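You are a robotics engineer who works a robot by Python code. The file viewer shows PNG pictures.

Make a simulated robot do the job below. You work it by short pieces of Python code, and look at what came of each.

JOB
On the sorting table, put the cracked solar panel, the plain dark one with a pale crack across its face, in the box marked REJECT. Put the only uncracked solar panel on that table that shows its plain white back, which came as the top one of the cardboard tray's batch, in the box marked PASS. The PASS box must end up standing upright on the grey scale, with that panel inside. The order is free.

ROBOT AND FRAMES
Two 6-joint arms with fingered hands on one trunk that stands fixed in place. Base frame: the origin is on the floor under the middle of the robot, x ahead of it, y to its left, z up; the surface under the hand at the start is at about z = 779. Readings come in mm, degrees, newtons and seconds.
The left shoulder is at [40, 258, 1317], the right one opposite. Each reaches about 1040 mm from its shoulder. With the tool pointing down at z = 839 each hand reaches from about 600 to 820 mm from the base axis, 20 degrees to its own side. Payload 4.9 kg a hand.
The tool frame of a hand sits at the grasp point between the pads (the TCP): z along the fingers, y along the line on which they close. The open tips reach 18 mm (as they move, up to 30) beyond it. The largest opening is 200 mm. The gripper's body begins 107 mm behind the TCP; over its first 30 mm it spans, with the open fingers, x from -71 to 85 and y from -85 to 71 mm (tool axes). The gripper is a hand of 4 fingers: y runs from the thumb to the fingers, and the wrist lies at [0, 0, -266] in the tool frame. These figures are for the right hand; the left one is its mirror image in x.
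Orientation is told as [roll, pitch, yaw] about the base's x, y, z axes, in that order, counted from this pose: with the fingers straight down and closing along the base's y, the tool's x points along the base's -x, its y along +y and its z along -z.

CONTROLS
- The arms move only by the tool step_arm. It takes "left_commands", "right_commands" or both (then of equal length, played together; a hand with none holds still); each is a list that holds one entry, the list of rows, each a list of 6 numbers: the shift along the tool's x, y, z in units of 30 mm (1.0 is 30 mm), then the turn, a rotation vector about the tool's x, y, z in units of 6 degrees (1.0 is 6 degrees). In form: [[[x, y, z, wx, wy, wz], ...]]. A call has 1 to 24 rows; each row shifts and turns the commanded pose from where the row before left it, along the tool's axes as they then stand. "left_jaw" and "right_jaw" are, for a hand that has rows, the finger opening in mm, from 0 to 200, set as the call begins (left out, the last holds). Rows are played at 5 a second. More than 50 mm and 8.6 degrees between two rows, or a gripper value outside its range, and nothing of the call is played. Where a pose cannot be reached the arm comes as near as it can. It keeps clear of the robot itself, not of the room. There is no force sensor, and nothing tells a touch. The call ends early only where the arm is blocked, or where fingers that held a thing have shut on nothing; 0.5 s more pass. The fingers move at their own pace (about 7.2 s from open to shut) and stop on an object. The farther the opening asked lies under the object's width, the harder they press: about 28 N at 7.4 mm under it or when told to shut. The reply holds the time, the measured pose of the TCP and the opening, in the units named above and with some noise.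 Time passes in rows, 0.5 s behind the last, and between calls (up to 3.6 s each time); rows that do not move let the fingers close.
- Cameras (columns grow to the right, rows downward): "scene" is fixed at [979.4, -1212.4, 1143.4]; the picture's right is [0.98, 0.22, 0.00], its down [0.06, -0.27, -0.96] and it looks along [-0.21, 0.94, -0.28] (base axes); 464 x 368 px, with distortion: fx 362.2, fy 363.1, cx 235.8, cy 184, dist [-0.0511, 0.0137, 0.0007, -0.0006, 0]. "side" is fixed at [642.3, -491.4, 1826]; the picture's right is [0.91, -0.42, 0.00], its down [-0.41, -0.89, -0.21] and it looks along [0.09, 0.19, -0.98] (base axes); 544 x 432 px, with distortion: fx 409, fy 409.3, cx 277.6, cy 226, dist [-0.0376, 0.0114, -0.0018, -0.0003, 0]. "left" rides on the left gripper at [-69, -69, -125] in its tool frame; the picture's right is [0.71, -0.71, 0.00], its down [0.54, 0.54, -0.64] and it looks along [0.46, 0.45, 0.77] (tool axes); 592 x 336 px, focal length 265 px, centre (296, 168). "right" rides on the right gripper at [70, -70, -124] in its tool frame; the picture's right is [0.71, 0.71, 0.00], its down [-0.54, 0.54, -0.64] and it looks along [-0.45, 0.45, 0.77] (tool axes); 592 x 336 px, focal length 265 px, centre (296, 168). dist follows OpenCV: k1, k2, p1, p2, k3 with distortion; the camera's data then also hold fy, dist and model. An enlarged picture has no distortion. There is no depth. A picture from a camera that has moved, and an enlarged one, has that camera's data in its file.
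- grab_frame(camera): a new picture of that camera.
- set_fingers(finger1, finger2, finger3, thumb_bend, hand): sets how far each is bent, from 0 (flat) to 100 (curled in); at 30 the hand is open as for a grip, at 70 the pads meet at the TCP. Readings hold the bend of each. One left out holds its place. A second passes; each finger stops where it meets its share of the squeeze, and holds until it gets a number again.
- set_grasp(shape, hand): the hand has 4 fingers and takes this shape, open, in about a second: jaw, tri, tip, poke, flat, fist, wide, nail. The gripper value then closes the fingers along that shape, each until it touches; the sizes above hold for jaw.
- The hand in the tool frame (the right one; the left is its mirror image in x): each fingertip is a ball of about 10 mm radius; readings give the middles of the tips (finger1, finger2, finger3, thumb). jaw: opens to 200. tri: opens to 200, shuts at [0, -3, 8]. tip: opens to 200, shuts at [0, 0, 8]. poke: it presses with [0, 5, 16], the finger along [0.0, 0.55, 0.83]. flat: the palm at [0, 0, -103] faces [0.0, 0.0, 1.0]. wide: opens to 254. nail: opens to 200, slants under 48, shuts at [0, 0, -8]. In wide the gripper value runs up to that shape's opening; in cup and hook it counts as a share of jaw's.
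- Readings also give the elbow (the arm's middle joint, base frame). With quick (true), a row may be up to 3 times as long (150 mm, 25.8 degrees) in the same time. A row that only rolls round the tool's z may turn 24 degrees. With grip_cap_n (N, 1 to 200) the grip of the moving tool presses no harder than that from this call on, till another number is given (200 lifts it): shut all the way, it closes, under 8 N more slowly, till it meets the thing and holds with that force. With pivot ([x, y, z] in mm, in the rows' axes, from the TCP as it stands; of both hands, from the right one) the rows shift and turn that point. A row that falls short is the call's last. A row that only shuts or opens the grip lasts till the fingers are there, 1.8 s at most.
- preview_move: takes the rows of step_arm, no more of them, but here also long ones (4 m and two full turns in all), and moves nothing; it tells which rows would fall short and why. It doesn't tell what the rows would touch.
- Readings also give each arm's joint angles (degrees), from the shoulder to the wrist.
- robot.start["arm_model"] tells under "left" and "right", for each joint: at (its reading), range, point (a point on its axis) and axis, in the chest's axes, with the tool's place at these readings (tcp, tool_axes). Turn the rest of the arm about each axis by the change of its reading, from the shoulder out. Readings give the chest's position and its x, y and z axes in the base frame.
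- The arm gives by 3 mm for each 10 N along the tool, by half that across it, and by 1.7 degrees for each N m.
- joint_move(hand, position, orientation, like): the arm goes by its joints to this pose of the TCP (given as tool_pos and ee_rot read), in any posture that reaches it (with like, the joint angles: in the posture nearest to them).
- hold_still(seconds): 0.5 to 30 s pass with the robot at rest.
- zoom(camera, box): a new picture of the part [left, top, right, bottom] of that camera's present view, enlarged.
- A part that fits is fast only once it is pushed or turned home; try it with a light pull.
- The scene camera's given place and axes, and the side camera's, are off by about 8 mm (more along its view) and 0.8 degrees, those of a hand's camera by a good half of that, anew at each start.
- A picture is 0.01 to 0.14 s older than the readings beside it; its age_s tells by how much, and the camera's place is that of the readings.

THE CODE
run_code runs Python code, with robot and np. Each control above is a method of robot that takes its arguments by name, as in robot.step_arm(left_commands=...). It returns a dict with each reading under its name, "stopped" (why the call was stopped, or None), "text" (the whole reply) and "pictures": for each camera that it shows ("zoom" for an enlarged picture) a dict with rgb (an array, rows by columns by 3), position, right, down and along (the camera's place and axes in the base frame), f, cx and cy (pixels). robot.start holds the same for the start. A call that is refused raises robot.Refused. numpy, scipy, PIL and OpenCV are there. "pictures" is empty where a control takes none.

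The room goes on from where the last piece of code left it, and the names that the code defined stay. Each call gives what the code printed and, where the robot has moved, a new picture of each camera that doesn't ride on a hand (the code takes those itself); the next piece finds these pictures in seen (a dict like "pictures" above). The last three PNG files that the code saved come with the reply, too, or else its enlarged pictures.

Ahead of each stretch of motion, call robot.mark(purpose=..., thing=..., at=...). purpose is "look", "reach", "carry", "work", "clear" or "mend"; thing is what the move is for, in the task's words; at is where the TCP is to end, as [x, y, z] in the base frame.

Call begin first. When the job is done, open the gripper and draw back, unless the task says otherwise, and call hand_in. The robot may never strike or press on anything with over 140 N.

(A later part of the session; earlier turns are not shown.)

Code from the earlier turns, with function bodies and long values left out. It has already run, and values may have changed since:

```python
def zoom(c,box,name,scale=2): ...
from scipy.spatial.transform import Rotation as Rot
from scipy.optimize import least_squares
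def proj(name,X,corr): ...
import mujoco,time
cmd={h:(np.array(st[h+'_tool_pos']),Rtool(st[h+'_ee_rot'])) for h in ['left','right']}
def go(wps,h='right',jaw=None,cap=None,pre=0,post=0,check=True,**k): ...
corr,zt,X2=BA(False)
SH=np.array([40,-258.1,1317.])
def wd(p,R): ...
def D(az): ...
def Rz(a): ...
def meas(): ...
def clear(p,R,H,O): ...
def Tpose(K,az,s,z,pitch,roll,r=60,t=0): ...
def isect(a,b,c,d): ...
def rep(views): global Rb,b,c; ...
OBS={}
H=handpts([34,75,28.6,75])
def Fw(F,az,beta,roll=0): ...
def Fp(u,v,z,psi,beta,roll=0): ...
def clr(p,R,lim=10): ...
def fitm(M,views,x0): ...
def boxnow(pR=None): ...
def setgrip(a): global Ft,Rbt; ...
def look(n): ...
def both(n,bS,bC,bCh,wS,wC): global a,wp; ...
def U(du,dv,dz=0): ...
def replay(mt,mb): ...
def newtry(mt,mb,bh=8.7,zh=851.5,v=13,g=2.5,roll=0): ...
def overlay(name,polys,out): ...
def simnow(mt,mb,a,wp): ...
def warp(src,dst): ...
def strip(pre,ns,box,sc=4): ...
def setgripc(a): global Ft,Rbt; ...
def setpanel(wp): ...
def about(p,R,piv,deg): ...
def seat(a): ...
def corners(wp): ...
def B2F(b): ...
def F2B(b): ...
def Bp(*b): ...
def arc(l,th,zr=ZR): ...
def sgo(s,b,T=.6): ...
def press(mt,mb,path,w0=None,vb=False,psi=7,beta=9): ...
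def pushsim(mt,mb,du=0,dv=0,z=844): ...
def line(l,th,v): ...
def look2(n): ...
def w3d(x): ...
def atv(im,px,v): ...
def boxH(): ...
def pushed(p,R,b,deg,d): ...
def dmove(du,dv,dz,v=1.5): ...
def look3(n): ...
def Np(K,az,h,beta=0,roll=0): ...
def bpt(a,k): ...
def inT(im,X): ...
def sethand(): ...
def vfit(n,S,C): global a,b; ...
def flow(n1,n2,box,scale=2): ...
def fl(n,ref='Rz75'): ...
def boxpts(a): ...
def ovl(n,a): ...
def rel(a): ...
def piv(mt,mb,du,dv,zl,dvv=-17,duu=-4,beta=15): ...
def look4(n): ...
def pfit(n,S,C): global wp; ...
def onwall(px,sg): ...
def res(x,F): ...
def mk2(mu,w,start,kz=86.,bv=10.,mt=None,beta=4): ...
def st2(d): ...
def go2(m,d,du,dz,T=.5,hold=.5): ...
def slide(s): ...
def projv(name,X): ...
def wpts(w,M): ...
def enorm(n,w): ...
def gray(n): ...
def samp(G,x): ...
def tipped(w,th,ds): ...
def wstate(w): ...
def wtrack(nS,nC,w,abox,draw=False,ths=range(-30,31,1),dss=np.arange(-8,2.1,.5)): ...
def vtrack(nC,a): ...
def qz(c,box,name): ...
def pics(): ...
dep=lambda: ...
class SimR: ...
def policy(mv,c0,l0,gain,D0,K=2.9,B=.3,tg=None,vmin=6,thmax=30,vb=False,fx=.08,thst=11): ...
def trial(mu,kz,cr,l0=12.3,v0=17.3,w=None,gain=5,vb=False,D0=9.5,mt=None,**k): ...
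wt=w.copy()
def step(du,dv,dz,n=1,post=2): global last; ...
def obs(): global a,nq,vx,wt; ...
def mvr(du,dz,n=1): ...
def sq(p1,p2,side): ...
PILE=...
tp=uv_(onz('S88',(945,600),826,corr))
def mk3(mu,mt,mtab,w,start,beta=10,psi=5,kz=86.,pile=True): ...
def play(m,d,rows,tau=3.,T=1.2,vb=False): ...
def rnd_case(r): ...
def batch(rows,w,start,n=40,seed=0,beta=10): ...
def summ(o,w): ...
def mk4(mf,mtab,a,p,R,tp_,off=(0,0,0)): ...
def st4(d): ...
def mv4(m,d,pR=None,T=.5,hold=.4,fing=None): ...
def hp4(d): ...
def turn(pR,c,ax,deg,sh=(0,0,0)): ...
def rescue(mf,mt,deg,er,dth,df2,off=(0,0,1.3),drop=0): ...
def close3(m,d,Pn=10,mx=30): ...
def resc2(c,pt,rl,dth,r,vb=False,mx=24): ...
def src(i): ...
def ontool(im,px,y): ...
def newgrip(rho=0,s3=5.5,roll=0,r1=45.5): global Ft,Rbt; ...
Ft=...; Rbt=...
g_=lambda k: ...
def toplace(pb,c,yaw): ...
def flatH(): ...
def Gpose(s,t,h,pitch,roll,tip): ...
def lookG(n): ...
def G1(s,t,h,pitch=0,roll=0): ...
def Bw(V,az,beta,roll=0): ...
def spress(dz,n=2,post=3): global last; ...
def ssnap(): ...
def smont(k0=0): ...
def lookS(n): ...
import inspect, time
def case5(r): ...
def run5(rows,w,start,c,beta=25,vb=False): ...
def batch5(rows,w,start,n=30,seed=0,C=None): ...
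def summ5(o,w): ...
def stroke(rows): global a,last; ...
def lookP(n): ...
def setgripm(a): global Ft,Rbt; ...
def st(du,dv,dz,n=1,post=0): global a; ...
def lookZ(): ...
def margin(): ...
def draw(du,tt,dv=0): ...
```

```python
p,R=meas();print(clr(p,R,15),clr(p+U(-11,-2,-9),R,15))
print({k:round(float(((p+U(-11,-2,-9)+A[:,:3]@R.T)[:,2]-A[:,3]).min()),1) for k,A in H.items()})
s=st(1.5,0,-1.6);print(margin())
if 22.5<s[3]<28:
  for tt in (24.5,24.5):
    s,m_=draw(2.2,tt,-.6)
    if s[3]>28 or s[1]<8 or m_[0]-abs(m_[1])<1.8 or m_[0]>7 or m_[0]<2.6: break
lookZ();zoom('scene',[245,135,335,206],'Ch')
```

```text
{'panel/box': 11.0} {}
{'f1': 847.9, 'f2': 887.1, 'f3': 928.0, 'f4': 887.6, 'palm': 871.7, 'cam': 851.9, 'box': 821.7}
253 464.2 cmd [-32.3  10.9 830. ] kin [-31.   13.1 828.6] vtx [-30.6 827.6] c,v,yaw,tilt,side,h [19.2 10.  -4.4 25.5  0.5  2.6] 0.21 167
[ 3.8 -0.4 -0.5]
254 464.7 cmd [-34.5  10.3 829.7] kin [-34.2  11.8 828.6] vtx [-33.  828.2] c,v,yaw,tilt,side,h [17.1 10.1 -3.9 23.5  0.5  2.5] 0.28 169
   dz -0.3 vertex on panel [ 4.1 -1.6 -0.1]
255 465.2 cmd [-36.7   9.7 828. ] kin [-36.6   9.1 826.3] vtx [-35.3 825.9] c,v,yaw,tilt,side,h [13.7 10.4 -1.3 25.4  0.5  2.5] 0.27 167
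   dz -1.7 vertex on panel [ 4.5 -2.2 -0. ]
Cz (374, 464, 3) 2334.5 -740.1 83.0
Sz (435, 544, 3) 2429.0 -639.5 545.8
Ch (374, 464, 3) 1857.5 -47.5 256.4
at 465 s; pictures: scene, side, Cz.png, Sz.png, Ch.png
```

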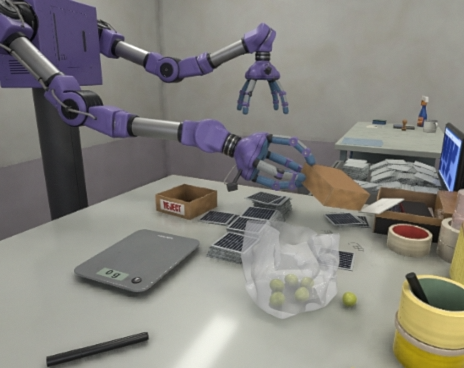

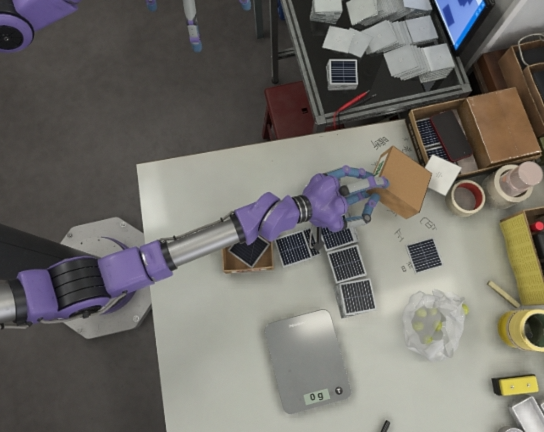

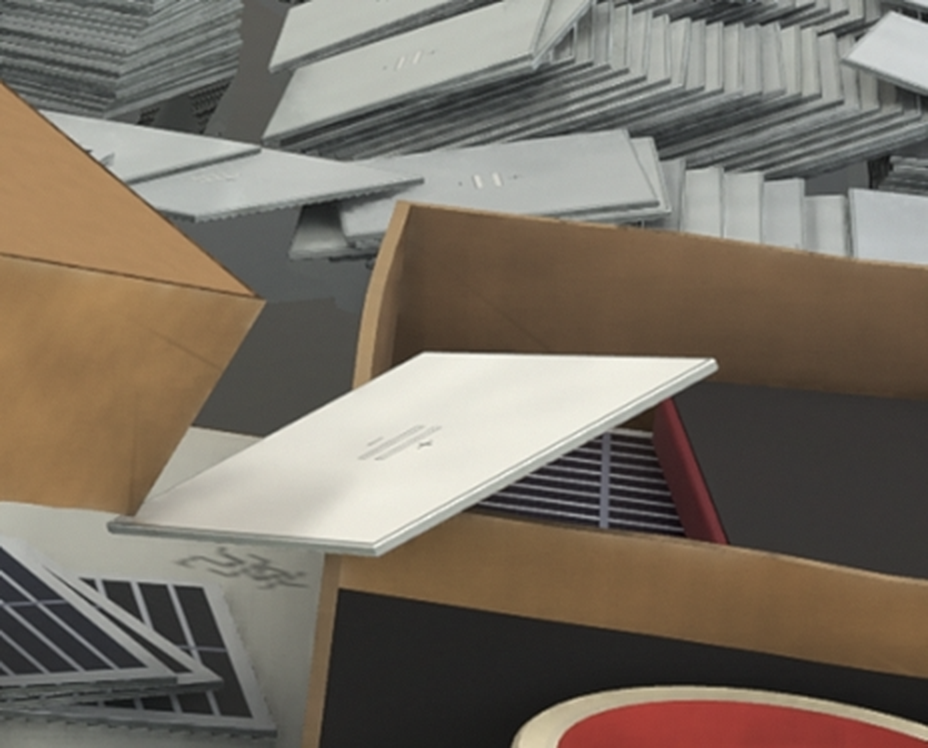

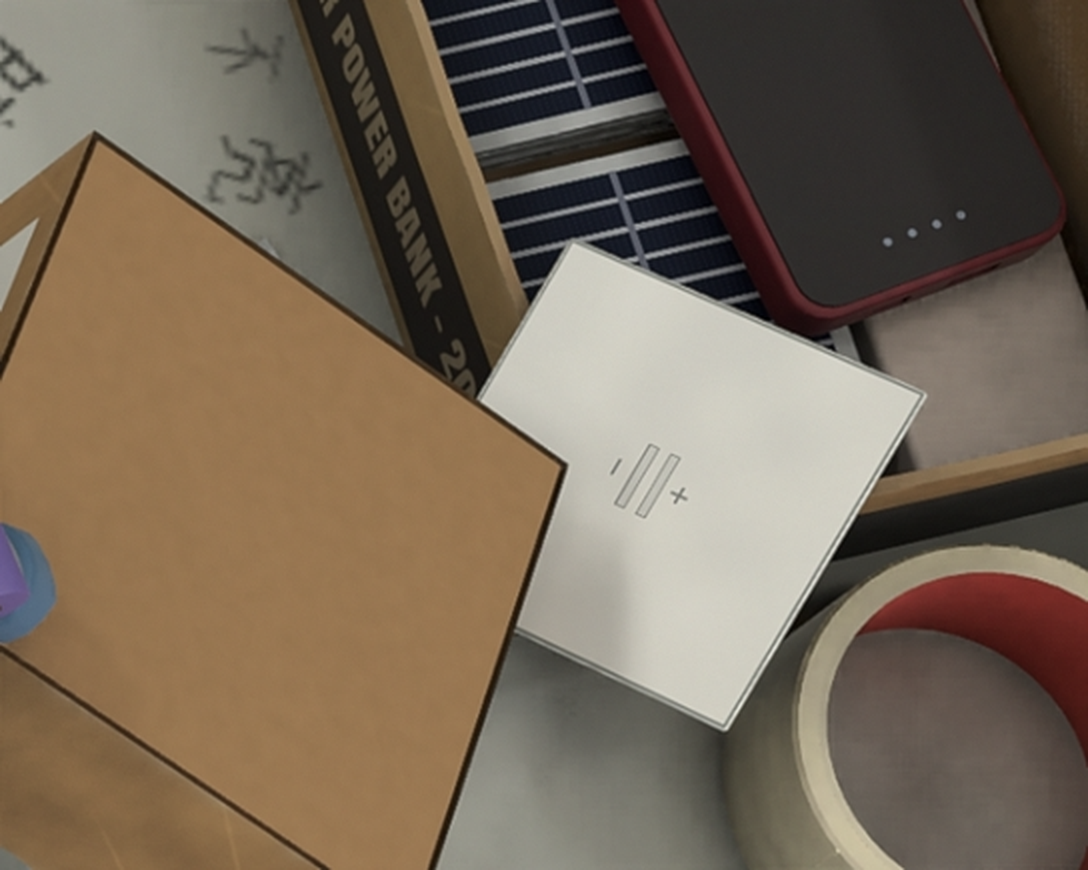

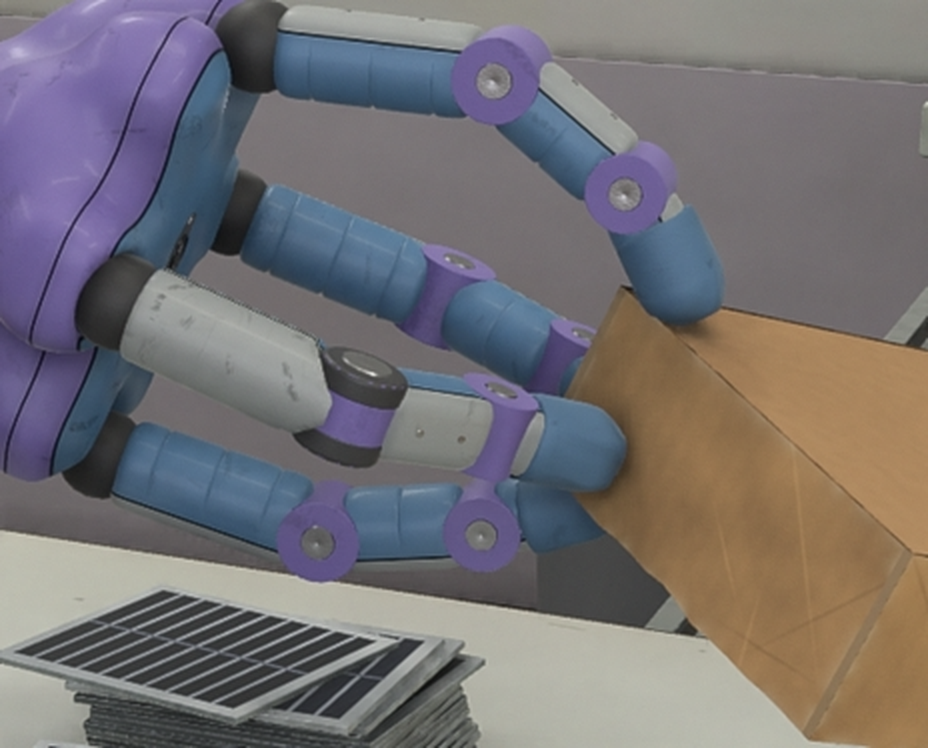

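```python
for tt in (23.8,23.2):
    s,m_=draw(2.0,tt,0)
    if s[3]>25.5 or s[0]<10.5 or m_[0]>7 or m_[0]<2.8: break
p,R=cmd['right'];W=[(p+U(2,0,14),R),(p+U(1,0,30),R)]
robot.mark(purpose='clear',thing='white-backed panel',at=[float(x) for x in W[-1][0]])
go(W,v=4.5);a=boxnow();obs();wp=wt.copy();print(wt)
lookZ()
```

```text
256 465.8 cmd [-38.7   9.7 828.3] kin [-36.7  10.6 826.3] vtx [-37.3 825.5] c,v,yaw,tilt,side,h [11.3 10.2 -2.  24.6  0.5  2.5] 0.23 165
   dz 0.3 vertex on panel [ 4.9 -1.2 -0.1]
257 466.5 cmd [-40.7   9.7 828.5] kin [-39.8  10.9 826.5] vtx [-38.5 825.5] c,v,yaw,tilt,side,h [ 9.7 10.3 -1.6 23.4  0.5  2.5] 0.29 165
   dz 0.2 vertex on panel [ 5.3 -0.7 -0.4]
t 468.5 stop None pos [950.2, -314.6, 935.2] rot [-1.8, -70.7, -3.8] gap 11.4 bend [67.0, 59.0, 56.0, 65.0]
  q [39.6, 2.7, 0.0, 51.1, -2.9, -23.8, -72.9] tips [[16.1, 4.6, 9.3], [1.2, 33.5, 13.6], [-43.3, -2.1, 10.6], [0.0, -15.4, 3.6]]
  cmd [ 949.3 -314.9  936.9] [ -2.  -70.9  -3.8]
   ["right joints allow a turn about the tool's z of: [240.0, -100.0]"]
258 468.5 cmd [-39.7   9.7 858.5] kin [-39.2  10.7 856.3] vtx [-39.  853.9] c,v,yaw,tilt,side,h [ 9.3 10.3 -1.2 -0.6  0.3  2.6] 0.27 165
[  9.3  10.3 842.4  -1.2   0.6   0.3]
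Cz (374, 464, 3) 2334.5 -740.1 83.0
Sz (435, 544, 3) 2429.0 -639.5 545.8
at 468 s; pictures: scene, side, Cz.png, Sz.png
```

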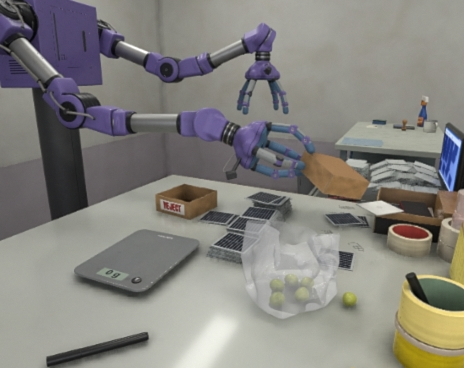

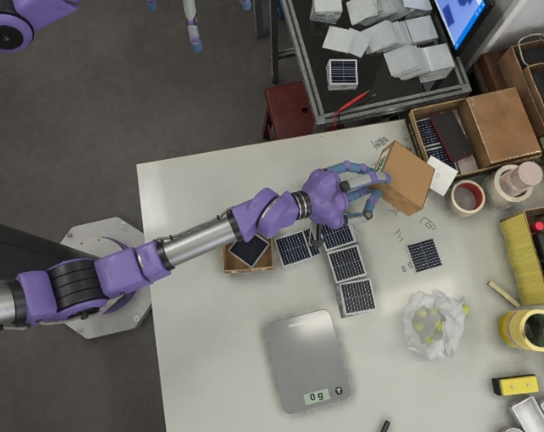

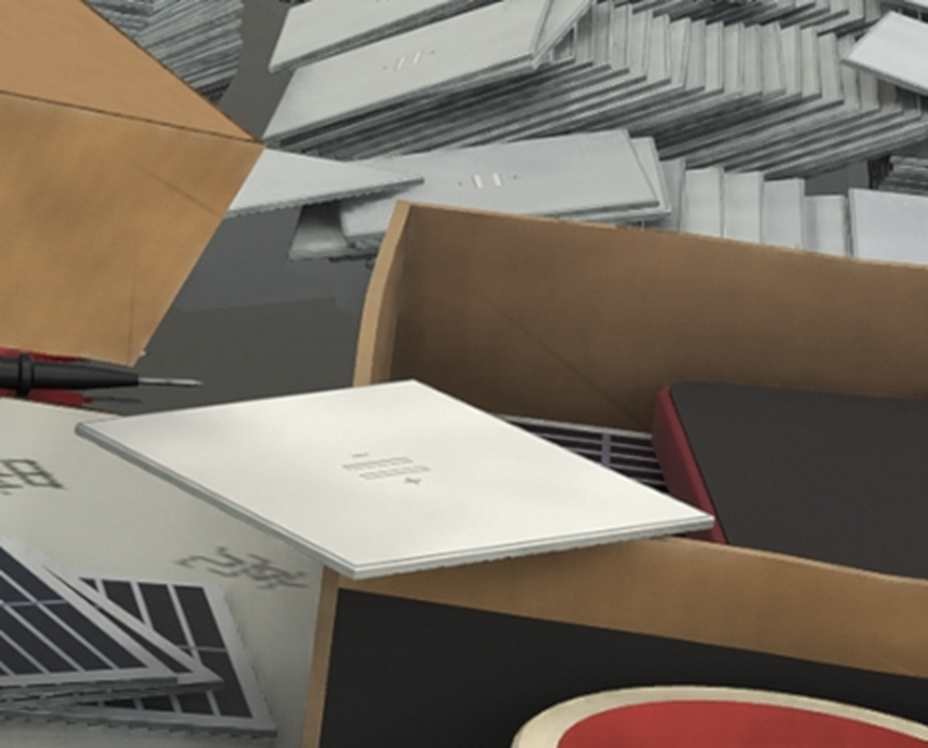

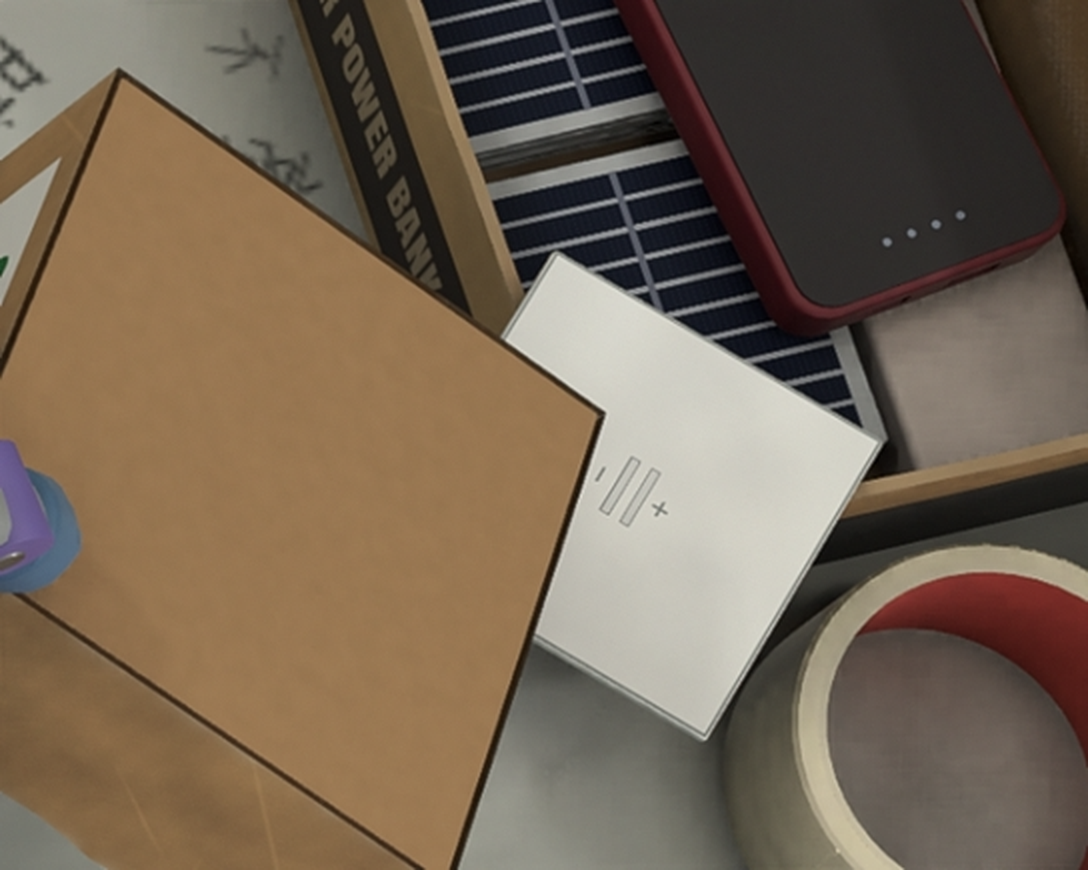

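```python
wp=np.array([9.3,10.3,842.3,-1.2,0,0]);setpanel(wp)
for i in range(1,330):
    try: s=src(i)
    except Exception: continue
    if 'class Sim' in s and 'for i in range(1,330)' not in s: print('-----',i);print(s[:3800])
print(PILE,tp);print({k:(v[0],v[2]) for k,v in OBS.items()})
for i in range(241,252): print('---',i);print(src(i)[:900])
```

```text
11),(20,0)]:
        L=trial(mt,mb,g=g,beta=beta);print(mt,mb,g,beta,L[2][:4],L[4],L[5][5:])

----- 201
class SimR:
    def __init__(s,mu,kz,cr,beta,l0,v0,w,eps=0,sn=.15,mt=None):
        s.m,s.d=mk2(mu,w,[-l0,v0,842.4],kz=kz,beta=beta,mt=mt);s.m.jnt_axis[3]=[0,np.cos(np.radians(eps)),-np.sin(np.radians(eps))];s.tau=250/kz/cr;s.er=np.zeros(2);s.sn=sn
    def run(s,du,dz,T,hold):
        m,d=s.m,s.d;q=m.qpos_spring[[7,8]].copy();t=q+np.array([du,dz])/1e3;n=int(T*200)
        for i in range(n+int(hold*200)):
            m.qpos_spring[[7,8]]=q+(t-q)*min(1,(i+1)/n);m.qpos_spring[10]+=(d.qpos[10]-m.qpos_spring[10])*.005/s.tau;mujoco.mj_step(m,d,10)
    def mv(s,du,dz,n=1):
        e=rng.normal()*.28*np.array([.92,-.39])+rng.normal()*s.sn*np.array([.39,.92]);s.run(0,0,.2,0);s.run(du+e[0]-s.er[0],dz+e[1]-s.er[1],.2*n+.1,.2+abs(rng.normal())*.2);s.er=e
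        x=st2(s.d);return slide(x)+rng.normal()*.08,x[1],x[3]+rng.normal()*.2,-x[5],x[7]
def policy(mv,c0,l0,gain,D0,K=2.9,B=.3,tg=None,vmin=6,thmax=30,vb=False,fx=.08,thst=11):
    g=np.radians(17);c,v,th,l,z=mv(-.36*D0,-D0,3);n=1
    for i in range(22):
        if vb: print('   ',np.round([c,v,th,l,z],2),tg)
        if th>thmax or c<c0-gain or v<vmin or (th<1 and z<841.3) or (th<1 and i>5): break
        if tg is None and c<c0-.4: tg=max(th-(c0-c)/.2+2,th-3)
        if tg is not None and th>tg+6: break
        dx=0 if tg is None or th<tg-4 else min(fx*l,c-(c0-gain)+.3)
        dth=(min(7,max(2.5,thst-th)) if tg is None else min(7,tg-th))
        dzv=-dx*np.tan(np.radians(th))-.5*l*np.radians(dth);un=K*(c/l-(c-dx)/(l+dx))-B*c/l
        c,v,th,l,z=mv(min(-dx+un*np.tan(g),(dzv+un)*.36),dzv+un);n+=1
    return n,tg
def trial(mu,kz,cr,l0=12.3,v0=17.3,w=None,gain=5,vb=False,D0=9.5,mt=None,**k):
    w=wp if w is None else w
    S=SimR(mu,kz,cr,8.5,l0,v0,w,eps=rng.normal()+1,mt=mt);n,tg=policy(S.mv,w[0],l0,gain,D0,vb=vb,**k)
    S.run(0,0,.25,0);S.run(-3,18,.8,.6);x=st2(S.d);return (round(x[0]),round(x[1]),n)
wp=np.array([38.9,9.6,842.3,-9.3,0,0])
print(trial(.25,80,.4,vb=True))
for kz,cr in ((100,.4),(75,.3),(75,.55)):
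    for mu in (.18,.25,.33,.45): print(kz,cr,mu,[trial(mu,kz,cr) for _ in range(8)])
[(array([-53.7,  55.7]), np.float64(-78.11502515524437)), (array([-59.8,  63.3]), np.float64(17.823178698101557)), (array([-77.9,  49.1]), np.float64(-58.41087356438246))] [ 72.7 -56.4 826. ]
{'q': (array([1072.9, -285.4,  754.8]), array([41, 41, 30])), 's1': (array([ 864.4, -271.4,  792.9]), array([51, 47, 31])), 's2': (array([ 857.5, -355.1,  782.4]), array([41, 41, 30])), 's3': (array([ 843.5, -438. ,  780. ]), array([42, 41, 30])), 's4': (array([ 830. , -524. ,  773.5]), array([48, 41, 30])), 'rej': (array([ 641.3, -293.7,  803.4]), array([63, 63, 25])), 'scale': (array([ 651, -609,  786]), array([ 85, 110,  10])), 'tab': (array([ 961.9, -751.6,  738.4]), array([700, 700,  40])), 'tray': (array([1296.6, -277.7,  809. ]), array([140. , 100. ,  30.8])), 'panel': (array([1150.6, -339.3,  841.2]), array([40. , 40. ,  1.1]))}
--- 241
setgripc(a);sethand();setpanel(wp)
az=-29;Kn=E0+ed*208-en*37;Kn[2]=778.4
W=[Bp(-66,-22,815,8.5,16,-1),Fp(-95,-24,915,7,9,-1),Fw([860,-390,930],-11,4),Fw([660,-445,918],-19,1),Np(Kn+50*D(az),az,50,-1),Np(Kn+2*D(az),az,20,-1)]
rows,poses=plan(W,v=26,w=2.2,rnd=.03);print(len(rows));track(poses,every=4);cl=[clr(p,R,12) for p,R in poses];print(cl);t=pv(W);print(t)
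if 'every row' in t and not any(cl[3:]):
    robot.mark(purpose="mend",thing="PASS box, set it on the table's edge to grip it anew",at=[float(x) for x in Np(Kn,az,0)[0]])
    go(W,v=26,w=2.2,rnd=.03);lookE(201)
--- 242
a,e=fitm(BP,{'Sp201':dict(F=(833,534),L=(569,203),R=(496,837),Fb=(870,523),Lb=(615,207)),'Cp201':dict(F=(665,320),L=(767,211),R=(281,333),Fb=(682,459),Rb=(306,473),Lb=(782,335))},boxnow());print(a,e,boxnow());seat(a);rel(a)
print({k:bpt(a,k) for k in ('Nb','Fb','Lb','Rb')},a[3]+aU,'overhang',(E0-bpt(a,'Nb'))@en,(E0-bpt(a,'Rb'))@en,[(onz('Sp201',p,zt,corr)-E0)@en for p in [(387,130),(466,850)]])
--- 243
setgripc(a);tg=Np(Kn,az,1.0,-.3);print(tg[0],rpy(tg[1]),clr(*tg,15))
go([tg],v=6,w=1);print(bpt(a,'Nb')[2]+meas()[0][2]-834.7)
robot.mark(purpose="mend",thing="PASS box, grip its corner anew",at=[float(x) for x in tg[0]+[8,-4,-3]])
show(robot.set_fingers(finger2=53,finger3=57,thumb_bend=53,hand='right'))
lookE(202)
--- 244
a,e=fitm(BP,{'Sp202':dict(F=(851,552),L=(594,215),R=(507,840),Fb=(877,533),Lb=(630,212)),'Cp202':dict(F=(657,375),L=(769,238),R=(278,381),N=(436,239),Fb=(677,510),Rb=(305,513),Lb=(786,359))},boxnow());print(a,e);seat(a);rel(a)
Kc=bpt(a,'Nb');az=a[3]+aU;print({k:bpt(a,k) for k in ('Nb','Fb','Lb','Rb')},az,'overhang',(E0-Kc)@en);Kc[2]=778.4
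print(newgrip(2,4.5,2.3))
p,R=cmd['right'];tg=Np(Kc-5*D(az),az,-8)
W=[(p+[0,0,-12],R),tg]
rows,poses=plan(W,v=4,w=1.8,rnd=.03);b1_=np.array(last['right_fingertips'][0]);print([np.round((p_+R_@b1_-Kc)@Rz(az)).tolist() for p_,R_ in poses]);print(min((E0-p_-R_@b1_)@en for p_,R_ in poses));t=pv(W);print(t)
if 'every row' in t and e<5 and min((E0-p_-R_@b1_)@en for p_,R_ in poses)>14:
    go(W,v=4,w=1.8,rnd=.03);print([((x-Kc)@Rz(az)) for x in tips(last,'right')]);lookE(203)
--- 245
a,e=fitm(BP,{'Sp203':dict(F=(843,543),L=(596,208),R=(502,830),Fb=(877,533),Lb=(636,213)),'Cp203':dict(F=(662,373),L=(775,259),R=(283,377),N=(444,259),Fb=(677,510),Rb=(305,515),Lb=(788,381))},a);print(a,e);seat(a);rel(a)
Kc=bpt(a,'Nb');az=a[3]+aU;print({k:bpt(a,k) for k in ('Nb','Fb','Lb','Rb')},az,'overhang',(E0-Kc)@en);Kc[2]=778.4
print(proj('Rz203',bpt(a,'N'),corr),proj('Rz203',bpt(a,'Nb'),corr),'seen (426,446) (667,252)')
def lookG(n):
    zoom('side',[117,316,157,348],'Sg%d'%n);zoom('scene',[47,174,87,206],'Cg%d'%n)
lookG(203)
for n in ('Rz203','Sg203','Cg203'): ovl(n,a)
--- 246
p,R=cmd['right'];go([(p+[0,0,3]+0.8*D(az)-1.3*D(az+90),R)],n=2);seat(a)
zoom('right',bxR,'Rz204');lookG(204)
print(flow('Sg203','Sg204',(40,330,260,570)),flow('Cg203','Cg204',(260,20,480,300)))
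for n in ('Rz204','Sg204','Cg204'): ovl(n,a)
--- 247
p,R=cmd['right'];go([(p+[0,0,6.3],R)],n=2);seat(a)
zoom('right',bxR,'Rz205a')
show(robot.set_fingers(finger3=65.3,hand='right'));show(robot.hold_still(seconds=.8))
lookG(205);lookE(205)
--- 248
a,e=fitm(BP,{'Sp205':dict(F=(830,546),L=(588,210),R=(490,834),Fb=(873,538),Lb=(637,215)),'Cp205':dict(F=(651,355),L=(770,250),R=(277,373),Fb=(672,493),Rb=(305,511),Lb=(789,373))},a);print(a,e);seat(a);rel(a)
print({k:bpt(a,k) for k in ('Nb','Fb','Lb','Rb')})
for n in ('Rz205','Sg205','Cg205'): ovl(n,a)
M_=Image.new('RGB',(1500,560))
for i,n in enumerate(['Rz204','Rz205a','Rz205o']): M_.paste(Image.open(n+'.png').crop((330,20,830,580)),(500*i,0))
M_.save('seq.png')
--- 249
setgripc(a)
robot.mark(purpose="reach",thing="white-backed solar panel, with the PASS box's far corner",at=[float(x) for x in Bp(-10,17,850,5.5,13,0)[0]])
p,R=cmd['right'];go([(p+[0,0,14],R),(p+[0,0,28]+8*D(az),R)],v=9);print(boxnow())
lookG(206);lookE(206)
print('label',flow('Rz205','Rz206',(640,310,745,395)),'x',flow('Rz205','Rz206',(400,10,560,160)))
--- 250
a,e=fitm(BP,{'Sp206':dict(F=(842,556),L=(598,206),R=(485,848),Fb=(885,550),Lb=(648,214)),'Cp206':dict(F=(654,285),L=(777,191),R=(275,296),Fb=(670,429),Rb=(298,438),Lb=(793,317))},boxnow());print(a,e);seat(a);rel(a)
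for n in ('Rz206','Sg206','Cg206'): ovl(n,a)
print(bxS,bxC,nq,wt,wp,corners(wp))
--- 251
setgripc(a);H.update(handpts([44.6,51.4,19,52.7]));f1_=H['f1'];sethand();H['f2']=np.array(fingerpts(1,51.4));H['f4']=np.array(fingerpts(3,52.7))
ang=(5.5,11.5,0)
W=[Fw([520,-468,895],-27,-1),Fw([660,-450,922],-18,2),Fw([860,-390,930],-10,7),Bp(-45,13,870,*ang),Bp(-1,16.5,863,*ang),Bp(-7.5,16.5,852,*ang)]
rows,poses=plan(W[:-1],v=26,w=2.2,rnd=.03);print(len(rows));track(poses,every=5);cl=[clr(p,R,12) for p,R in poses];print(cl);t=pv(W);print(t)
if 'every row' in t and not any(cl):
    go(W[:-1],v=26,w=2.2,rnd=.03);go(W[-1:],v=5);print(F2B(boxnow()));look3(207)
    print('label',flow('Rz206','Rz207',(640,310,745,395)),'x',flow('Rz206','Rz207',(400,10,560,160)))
at 468 s; pictures: none, as the robot has not moved
```

```python
class S6:
    def __init__(s,w,b,mu=.39,mt=.39):
        hw=.0625;S=lambda v:' '.join(str(float(x)) for x in v);q=np.roll((Rot.from_euler('ZYX',w[3:],degrees=True)*Rot.from_euler('z',45,degrees=True)).as_quat(),1)
        walls=''.join(f'<geom type="box" size="{sx} {sy} .0235" pos="{px} {py} .0015" friction="{mu}" mass=".3" contype="4" conaffinity="0"/>' for sx,sy,px,py in [(hw,.0015,0,.061),(hw,.0015,0,-.061),(.0015,hw,.061,0),(.0015,hw,-.061,0)])
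        s.b=np.array(b,float);pb,qb=s.pq(s.b)
        xml=f'''<mujoco><option timestep="0.001" cone="elliptic" impratio="20" integrator="implicitfast" noslip_iterations="3"/><default><geom solref="0.003 1" solimp="0.98 0.995 0.0005" condim="3"/></default><worldbody>
<geom type="plane" size="1 1 .1" pos="0 0 0.7784" friction="{mt}"/><geom type="cylinder" size=".043 .024" pos="{tp[0]/1e3} {tp[1]/1e3} .8024" friction="{mt}"/>
<geom type="box" size=".0025 .09 .031" pos=".0025 .09 .8092" friction="{mt}"/><geom type="box" size=".13 .0025 .031" pos=".13 .0025 .8092" friction="{mt}"/>
<body pos="{w[0]/1e3} {w[1]/1e3} {(w[2]-1)/1e3}" quat="{S(q)}"><freejoint/><geom type="box" size=".03965 .03965 .0011" mass=".0255" friction="0.01" contype="1" conaffinity="5"/></body>
<body name="m" mocap="true" pos="{S(pb)}" quat="{S(qb)}"/><body name="b" gravcomp="1" pos="{S(pb)}" quat="{S(qb)}"><freejoint/><body gravcomp="1" pos="-.08839 0 -.025" euler="0 0 45">{walls}<geom type="box" size="{hw} {hw} .0015" pos="0 0 -.0235" friction="{mu}" mass=".3" contype="4" conaffinity="0"/></body></body>
</worldbody><equality><weld body1="m" body2="b" solref="0.01 1" solimp=".99 .999 .001"/></equality></mujoco>'''
        s.m=mujoco.MjModel.from_xml_string(xml);s.d=mujoco.MjData(s.m);mujoco.mj_step(s.m,s.d,100)
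    def pq(s,b): return b[:3]/1e3,np.roll(Rot.from_euler('ZYX',b[3:],degrees=True).as_quat(),1)
    def w(s):
        e=Rot.from_quat(np.roll(s.d.qpos[3:7],-1))*Rot.from_euler('z',-45,degrees=True);return np.array([*(s.d.qpos[:3]*1e3+e.apply([0,0,1.1])),*e.as_euler('ZYX',degrees=True)])
    def inb(s): return Rot.from_euler('ZYX',s.b[3:],degrees=True).inv().apply(s.d.qpos[:3]*1e3-s.b[:3])
    def go(s,b,T=1.,hold=.2):
        b=np.array(b,float);n=int(T*500)
        for i in range(n+int(hold*500)):
            x=min(1,(i+1)/n);x=x*x*(3-2*x);s.d.mocap_pos[0],s.d.mocap_quat[0]=s.pq(s.b+(b-s.b)*x);mujoco.mj_step(s.m,s.d,2)
        s.b=b;return s.w()
def scoop(bl,bh,dr=18,vF=12,psi=5,g=3,zl=None,vb=True,mu=.39,mt=.39,ex=2,roll=0,n=2):
    T=lambda x:np.tan(np.radians(x));z0=838.5-22*T(bl);S=S6(wp,[-g,vF,z0,psi,bl,roll],mu,mt)
    for k in range(n):
        w=S.w();zh=840.2+(w[0]+50+g)*T(bh)+ex
        for nm,b in (('lift',[-g,vF,zh,psi,bh,roll]),('drag',[-g-(dr if k==0 else 6),vF,zh,psi,bh,roll])):
            w=S.go(b)
            if vb: print('  ',nm,w,S.inb())
        z0=max(zl or 0,839-(56-w[0]-g)/2*T(bl))
        for nm,b in (('low',[S.b[0],vF,z0,psi,bl,roll]),('adv',[-g,vF,z0,psi,bl,roll])):
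            w=S.go(b)
            if vb: print('  ',nm,round(z0,1),w,S.inb())
    S.go([-g,vF,862,psi,bh,roll]);w=S.go([-60,vF,875,psi,bh-4,roll]);return w,S.inb()
t0=time.time()
for bl,bh in ((12,9),(20.5,14)):
    print(bl,bh);print(scoop(bl,bh,zl=829,dr=20))
print(time.time()-t0)
```

```text
12 9
   lift [  9.6  10.5 851.9  -0.7  10.7   0.5] [12.2 -2.6  0.7]
   drag [ -8.   14.9 850.6  11.4  13.6  -2.8] [15.2  1.5 -0.2]
   low 832.5 [ -7.7  14.8 841.9  11.4  -3.7  -0.7] [13.5  1.5 11.3]
   adv 832.5 [ -7.3  15.  842.3  10.1  -0.8  -0.1] [-5.8  3.4  7.6]
   lift [ -6.9  15.  852.2  10.5   9.    0.8] [-4.   3.4  1.1]
   drag [-12.9  15.  852.2  10.5   9.    0.8] [-4.   3.4  1.1]
   low 832.0 [-12.7  15.  842.1  10.3  -1.5  -0.3] [-5.1  3.3  8.1]
   adv 832.0 [-11.9  15.7 842.3   7.1  -0.7  -0.1] [-10.3   4.5   7.2]
(array([-69. ,  15.9, 877.9,   7.6,   5. ,   0.2]), array([-8.9,  4.6,  1.1]))
20.5 14
   lift [ 11.2  10.4 856.   -0.6  15.5  -0. ] [14.  -2.8  0.6]
   drag [  2.8  15.1 852.9   8.1  15.3  -0.5] [26.4  0.8  0.5]
   low 829.6 [  4.4  16.  842.4   9.1  -0.    0. ] [21.8  1.6 20.6]
   adv 829.6 [  4.4  16.  842.4   9.1  -0.    0. ] [ 3.1  3.3 13.6]
   lift [  6.7  16.3 854.7  10.1  21.   -4.7] [10.1  3.3 -0.4]
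   drag [  6.2  18.2 853.2  10.   18.8  -2.9] [16.   4.7 -0.5]
   low 830.3 [  8.3  19.1 842.4  11.1  -0.   -0. ] [12.9  5.6 16.6]
   adv 830.3 [  8.3  19.1 842.4  11.1  -0.   -0. ] [ 7.3  6.1 14.5]
(array([ 16.4,  31. , 842.4,  17.6,   0. ,  -0. ]), array([ 82.4,  12.3, -19.7]))
0.8155584335327148
at 468 s; pictures: none, as the robot has not moved
```

```python
def first(bh,ex,vF=12,roll=0,psi=5,g=3,dr=20,mu=.39,mt=.39,bl=12,w0=None):
    w0=wp if w0 is None else w0
    T=lambda x:np.tan(np.radians(x));S=S6(w0,[-g,vF,838-22*T(bl)-abs(roll)*.4,psi,bl,roll],mu,mt);zh=840.2+(w0[0]+50+g)*T(bh)+ex
    S.go([-g,vF,zh,psi,bh,roll]);w=S.go([-g-dr,vF,zh,psi,bh,roll]);return np.round([w[0],w[1],w[3]]).astype(int).tolist()
for bh in (5,7,9,11,13):
    print(bh,'ex',[first(bh,ex) for ex in (-4,-2,0,1,2,4,6)])
    print('   vF',[first(bh,1,vF=v) for v in (6,9,12,15,18)],'g6',first(bh,1,g=6),'mu.33',first(bh,1,mu=.33,mt=.33),'mt.6',first(bh,1,mt=.6))
    print('   u0=4',[first(bh,ex,w0=wp-[5,0,0,0,0,0]) for ex in (-2,0,2,4)])
```

```text
5 ex [[-10, 12, 2], [-10, 13, 3], [-10, 12, 5], [-10, 12, 7], [-10, 13, 8], [-10, 13, 10], [-10, 13, 10]]
   vF [[-10, 12, 4], [-10, 12, 4], [-10, 12, 7], [-10, 12, 4], [-10, 11, 3]] g6 [-10, 13, 6] mu.33 [-10, 13, 8] mt.6 [-10, 12, 5]
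   u0=4 [[-15, 12, 2], [-16, 11, 6], [-16, 11, 6], [-16, 12, 7]]
7 ex [[-9, 13, 3], [-8, 14, 4], [-10, 13, 7], [-10, 13, 9], [-10, 14, 10], [-7, 15, 11], [-4, 16, 9]]
   vF [[-9, 13, 5], [-10, 13, 6], [-10, 13, 9], [-10, 12, 7], [-10, 12, 6]] g6 [-10, 14, 8] mu.33 [-9, 14, 10] mt.6 [-9, 12, 6]
   u0=4 [[-14, 14, 4], [-16, 12, 8], [-16, 12, 9], [-15, 12, 10]]
9 ex [[5, 11, 1], [6, 11, 1], [-10, 13, 9], [-9, 14, 10], [-8, 15, 11], [-4, 17, 13], [0, 19, 11]]
   vF [[-6, 14, 6], [-8, 14, 7], [-9, 14, 10], [-10, 13, 9], [-10, 13, 8]] g6 [-8, 14, 9] mu.33 [-7, 15, 11] mt.6 [-8, 13, 7]
   u0=4 [[-9, 13, 4], [-15, 12, 11], [-15, 13, 13], [-15, 13, 12]]
11 ex [[8, 10, 0], [8, 10, 0], [8, 11, 0], [-6, 15, 11], [-3, 15, 10], [0, 19, 12], [5, 23, 16]]
   vF [[0, 13, 4], [-3, 14, 7], [-6, 15, 11], [-9, 14, 12], [-9, 13, 10]] g6 [-3, 14, 8] mu.33 [-1, 14, 9] mt.6 [-1, 12, 5]
   u0=4 [[2, 11, 1], [-15, 13, 13], [-14, 14, 16], [-11, 15, 13]]
13 ex [[9, 10, 0], [9, 11, 0], [9, 11, 0], [0, 14, 9], [1, 15, 8], [7, 21, 9], [15, 29, 18]]
   vF [[5, 13, 3], [2, 13, 5], [0, 14, 9], [-7, 15, 14], [-8, 14, 12]] g6 [2, 14, 6] mu.33 [4, 14, 6] mt.6 [4, 11, 2]
   u0=4 [[3, 11, 0], [-13, 13, 13], [-9, 15, 13], [-6, 19, 15]]
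at 468 s; pictures: none, as the robot has not moved
```

```python
def tri2(d,x0=(900,-300,820)):
    r=least_squares(lambda x:np.concatenate([proj(im,x,corr)-u for im,u in d.items()]),x0);return r.x,round(float(np.abs(r.fun).max()),1)
for nm,s_,c_ in [('s1 nl',(351,117),(559,123)),('s1 nr',(352,347),(440,172)),('s1 fr',(593,352),(615,215)),('s1 fl',(591,121),(731,157)),('s1b fr',(661,304),(699,224)),
 ('s2 nl',(433,404),(474,233)),('s2 nr',(511,629),(402,308)),('s2 fr',(739,557),(631,338)),('s2 fl',(661,335),(686,258)),('s3 nl',(519,642),(403,311)),('s3 fl',(752,577),(623,341))]:
    print(nm,tri2({'St240':s_,'Ct240':c_}))
zoom('scene',[235,115,325,186],'Ch');zoom('side',[315,145,405,217],'Sh')
print(SH)
```

```text
s1 nl (array([ 836.5, -212.9,  821.1]), 0.9)
s1 nr (array([ 802.4, -284.5,  821.7]), 0.3)
s1 fr (array([ 873.4, -319.7,  822.6]), 0.3)
s1 fl (array([ 908.1, -248.8,  824. ]), 0.1)
s1b fr (array([ 902.4, -314. ,  819.4]), 2.0)
s2 nl (array([ 820.5, -310.8,  808.1]), 0.1)
s2 nr (array([ 810.4, -389.4,  808.3]), 0.2)
s2 fr (array([ 889.5, -399.5,  808.6]), 2.3)
s2 fl (array([ 899.6, -321.9,  809.2]), 0.2)
s3 nl (array([ 811.3, -394.3,  809. ]), 1.8)
s3 fl (array([ 888.8, -407.6,  811. ]), 0.4)
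Ch (374, 464, 3) 1857.5 3.9 359.0
Sh (435, 544, 3) 2456.4 -224.8 488.2
[  40.  -258.1 1317. ]
at 468 s; pictures: Ch.png, Sh.png
```

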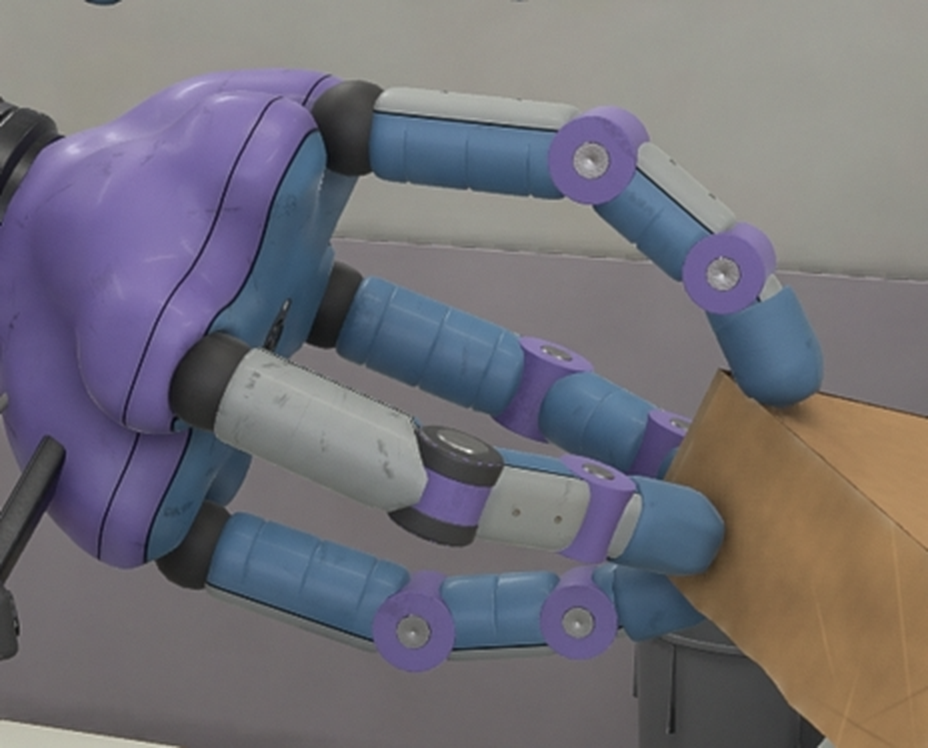

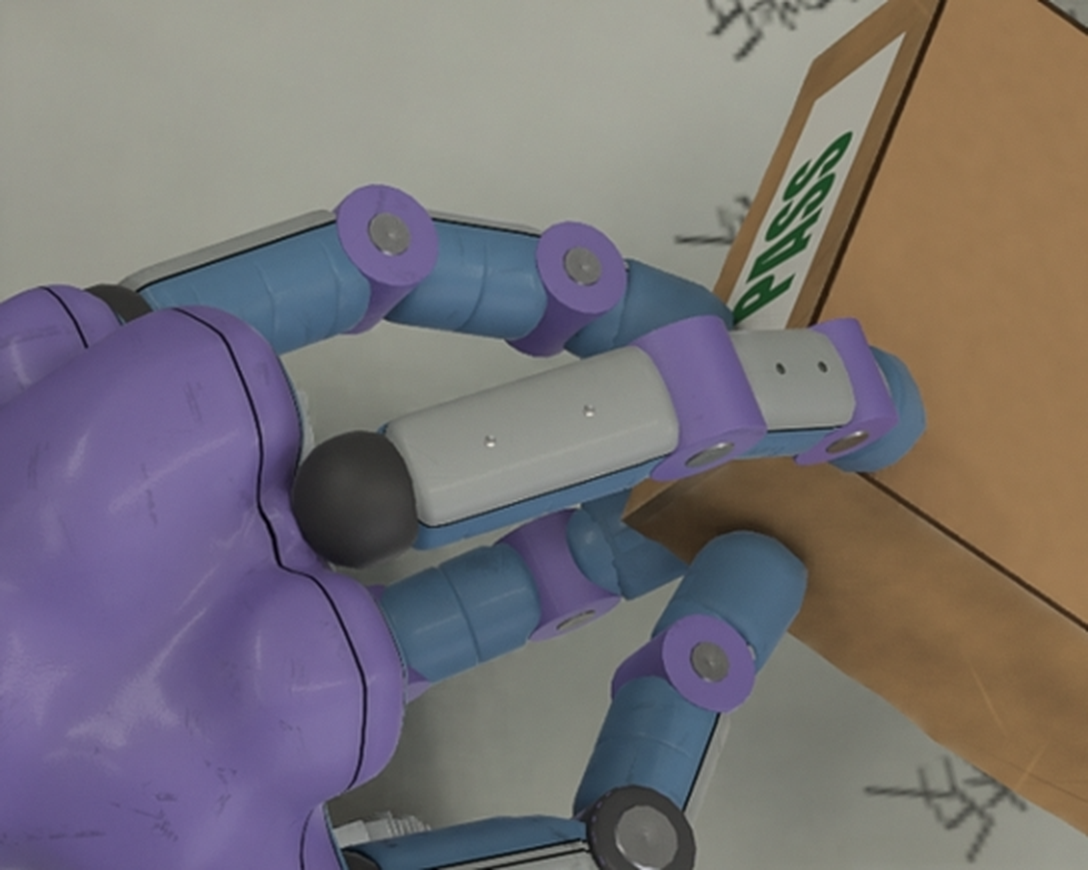

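```python
pm,Rm=meas()
for nm,s_,c_ in [('f3 base',(360,500),(352,127)),('f3 pip',(709,453),(591,160)),('f3 dip',(848,441),(722,273)),('f1 pip',(575,619),(412,631)),('f2 pip',(389,235),(552,351)),('th pip',(645,838),(459,443))]:
    x,e=tri2({'Sh':s_,'Ch':c_});print(nm,Rm.T@(x-pm),e)
def ob(c,yaw,hx,hy,top): return (np.array([*c,top-30.]),Rz(yaw),np.array([hx,hy,30.]))
OBS['s1']=ob((872.4,-269.4),-11,42,42,820.5);OBS['s1t']=ob((855,-266.5),-26,40,40,823);OBS['s2']=ob((855,-355.4),-7.6,41,41,809)
def chain(J,rad=11): return np.array([[*(np.array(x)*(1-f)+np.array(y)*f),rad] for x,y in zip(J,J[1:]) for f in np.linspace(0,1,9)])
FtD,RbtD=Ft.copy(),Rbt.copy()
FtU=FtD+RbtD@[0,0,-50];RbtU=RbtD@Rot.from_euler('x',180,degrees=True).as_matrix();print(FtU)
```

```text
f3 base [ -58.     0.5 -106.3] 2.2
f3 pip [-74.5 -10.8 -47.4] 1.3
f3 dip [-61.4 -10.8  -8.2] 1.6
f1 pip [ 34.9 -11.1 -25.2] 97.2
f2 pip [-10.8  64.3 -46.1] 2.7
th pip [-11.1 -60.4 -45.4] 2.5
[ 23.7   1.  171. ]
at 468 s; pictures: none, as the robot has not moved
```

```python
H['f3']=chain([(-57,0,-107),(-74.5,-.5,-47.4),(-61.4,-1,-8.2),(-43.3,-2,10.6)]);H['f2']=chain([(0,57,-107),(0,64.3,-46),(1,49,-8),(1.2,33.5,13.6)]);H['f4']=chain([(0,-57,-107),(0,-60.4,-45.4),(0,-35,-13),(0,-15.4,3.6)]);H['f1']=chain([(57,0,-107),(59,2,-45),(34,3,-11),(16,4.6,9.3)])
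HD={k:v.copy() for k,v in H.items()}
Ft,Rbt=FtU.copy(),RbtU.copy();H['box']=boxH()
def mincl(p,R,skip=('panel',),nobox=True):
    c=[v for o in OBS if o not in skip for k,v in clear(p,R,{k:v for k,v in H.items() if not(nobox and k=='box')},[OBS[o]]).items()];return min(c) if c else 15
def minbeta(u,v,z,psi,roll,c=4):
    for be in np.arange(4,28,.5):
        p,R=Fp(u,v,z,psi,be,roll)
        if wd(p,R)<=773 and mincl(p,R)>=c: return float(be),round(wd(p,R))
for psi in (5,9,12,14):
    for roll in (-10,0,10):
        print(psi,roll,[minbeta(u,16,z,psi,roll) for u,z in ((-3,830),(-20,830),(-3,856),(-20,856))])
Ft,Rbt=FtD.copy(),RbtD.copy();H['box']=boxH()
```

```text
5 -10 [(22.5, 769), (23.0, 754), (16.0, 764), (16.0, 749)]
5 0 [(22.5, 769), (23.0, 754), (16.0, 763), (16.5, 747)]
5 10 [(22.0, 769), (22.5, 754), (15.5, 763), (16.0, 748)]
9 -10 [(21.0, 768), (22.5, 752), (14.5, 764), (15.5, 747)]
9 0 [(22.5, 768), (23.0, 752), (16.0, 761), (16.0, 746)]
9 10 [(22.0, 768), (22.5, 752), (15.5, 762), (16.0, 746)]
12 -10 [(19.5, 770), (19.5, 755), (13.0, 767), (13.0, 752)]
12 0 [(21.5, 768), (22.5, 753), (15.5, 762), (16.0, 747)]
12 10 [(22.0, 768), (22.5, 753), (15.5, 762), (16.0, 746)]
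14 -10 [(19.5, 771), (19.5, 756), (13.0, 768), (13.0, 754)]
14 0 [(19.5, 771), (21.0, 754), (13.0, 768), (14.0, 751)]
14 10 [(22.0, 769), (22.5, 754), (15.5, 763), (15.5, 748)]
at 468 s; pictures: none, as the robot has not moved
```

```python
T=lambda x:np.tan(np.radians(x))
def gap(b,w):
    # height of the panel's underside over the box's two far rims
    Rb=Rot.from_euler('ZYX',b[3:],degrees=True);Rw=Rot.from_euler('ZYX',w[3:],degrees=True)
    X=np.array(b[:3])+Rb.apply([[-t,s*t,0] for s in (1,-1) for t in np.arange(0,80,.5)]);x=Rw.inv().apply(X-w[:3]);ok=np.abs(x[:,0])+np.abs(x[:,1])<56.07
    return float((-2.2-x[ok,2]).min()) if ok.any() else 99
def full(bl,bh,psi,roll,vF,w0,r,zl=829.5,tg=-9,vb=False,ex=1.5):
    mu=r.uniform(.35,.42);mt=mu if r.random()<.7 else .39;g=r.uniform(2,5);J=lambda b:np.array(b)+r.normal(size=6)*[.5,.8,.7,.1,.2,.5]
    vF+=r.normal()*1;S=S6(w0,[-g,vF,825,psi,bl,roll],mu,mt)
    for k in range(4):
        w=S.w();v=vF+(w[1]-w0[1])*(0 if w[0]<-g else 1)
        zh=840.2+(w[0]+50+g)*T(bh)+ex
        if w[0]<-g-5:
            S.go(J([-g,v,866,psi,bh,roll]));S.go(J([-60,v,885,psi,bh-4,roll]));x=S.inb();return k,round(x[0]),round(x[1]),bool(abs(x[2]-1.1)<1)
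        zh=max(zh,zmin_);w=S.go(J([-g,v,zh,psi,bh,roll]));w=S.go(J([-g-(w[0]-tg),v,zh,psi,bh,roll]))
        if vb: print('  drag',w)
        w=S.go(J([S.b[0],v,zl,psi,bl,roll]));wf=np.array([w[0],w[1],842.3,w[3],0,0]);z0=max(zl,830+gap([-g,v,830,psi,bl,roll],wf)-1.5)
        w=S.go(J([-g,v,z0,psi,bl,roll]))
        if vb: print('  adv',z0,w)
    return 'no',S.w().round().astype(int).tolist()[:4]
r=np.random.default_rng(1)
for w0 in (wp,wp-[5,0,0,0,0,0]):
  for vF in (14,17,20):
    zmin_=854;print('firm',w0[0],vF,[full(19.5,13.5,13,-7,vF,w0,r) for _ in range(8)])
for vF in (12,15,18):
    zmin_=846;print('flat',vF,[full(12.5,9.5,6,0,vF,wp,r,zl=833) for _ in range(8)])
```

```text
firm 9.3 14 [('no', [48, 75, 781, -50]), ('no', [51, 75, 781, -48]), ('no', [54, 77, 781, -47]), ('no', [50, 75, 781, -52]), ('no', [46, 61, 781, -45]), ('no', [48, 61, 781, -48]), ('no', [46, 60, 781, -45]), ('no', [50, 75, 781, -50])]
firm 9.3 17 [('no', [47, 65, 781, -48]), ('no', [54, 74, 781, -47]), ('no', [47, 66, 781, -45]), ('no', [56, 80, 781, -55]), ('no', [53, 77, 781, -54]), ('no', [54, 75, 781, -55]), ('no', [51, 73, 781, -52]), ('no', [48, 72, 781, -46])]
firm 9.3 20 [('no', [51, 61, 781, -40]), ('no', [55, 76, 781, -50]), ('no', [49, 65, 781, -45]), ('no', [49, 58, 781, -45]), ('no', [51, 79, 781, -53]), ('no', [47, 64, 781, -45]), ('no', [53, 77, 781, -54]), ('no', [54, 76, 781, -51])]
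firm 4.300000000000001 14 [('no', [48, 67, 781, -44]), ('no', [51, 76, 781, -51]), ('no', [50, 67, 781, -44]), ('no', [49, 74, 781, -49]), ('no', [52, 72, 781, -48]), ('no', [53, 73, 781, -53]), ('no', [53, 71, 781, -48]), ('no', [50, 57, 781, -46])]
firm 4.300000000000001 17 [('no', [53, 73, 781, -53]), ('no', [55, 77, 781, -57]), ('no', [48, 67, 781, -44]), ('no', [48, 71, 781, -46]), ('no', [48, 66, 781, -44]), ('no', [46, 66, 781, -45]), ('no', [50, 69, 781, -45]), ('no', [53, 73, 781, -48])]
firm 4.300000000000001 20 [('no', [46, 62, 781, -44]), ('no', [46, 61, 781, -46]), ('no', [49, 63, 781, -43]), ('no', [46, 71, 781, -43]), ('no', [47, 63, 781, -48]), ('no', [47, 57, 781, -43]), ('no', [48, 62, 781, -42]), ('no', [48, 60, 781, -46])]
flat 12 [(2, -6, 2, True), ('no', [1, 33, 842, -1]), ('no', [-9, 16, 842, 9]), ('no', [-8, 14, 843, 8]), ('no', [-7, 14, 842, 4]), ('no', [-7, 19, 842, 11]), ('no', [0, 31, 843, 5]), ('no', [-5, 17, 843, 6])]
flat 15 [('no', [-6, 16, 843, 30]), (3, -7, -2, True), ('no', [-5, 15, 843, 21]), ('no', [-6, 16, 843, 4]), ('no', [-7, 14, 843, 13]), ('no', [-7, 14, 842, 11]), (3, -6, 0, True), ('no', [-9, 14, 842, 11])]
flat 18 [('no', [-9, 17, 842, 24]), (2, -5, -3, True), (3, -5, -2, True), ('no', [-3, 17, 843, 19]), ('no', [-7, 14, 843, 17]), ('no', [-7, 14, 843, 12]), ('no', [-8, 17, 843, 12]), ('no', [-8, 15, 842, 10])]
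at 468 s; pictures: none, as the robot has not moved
```

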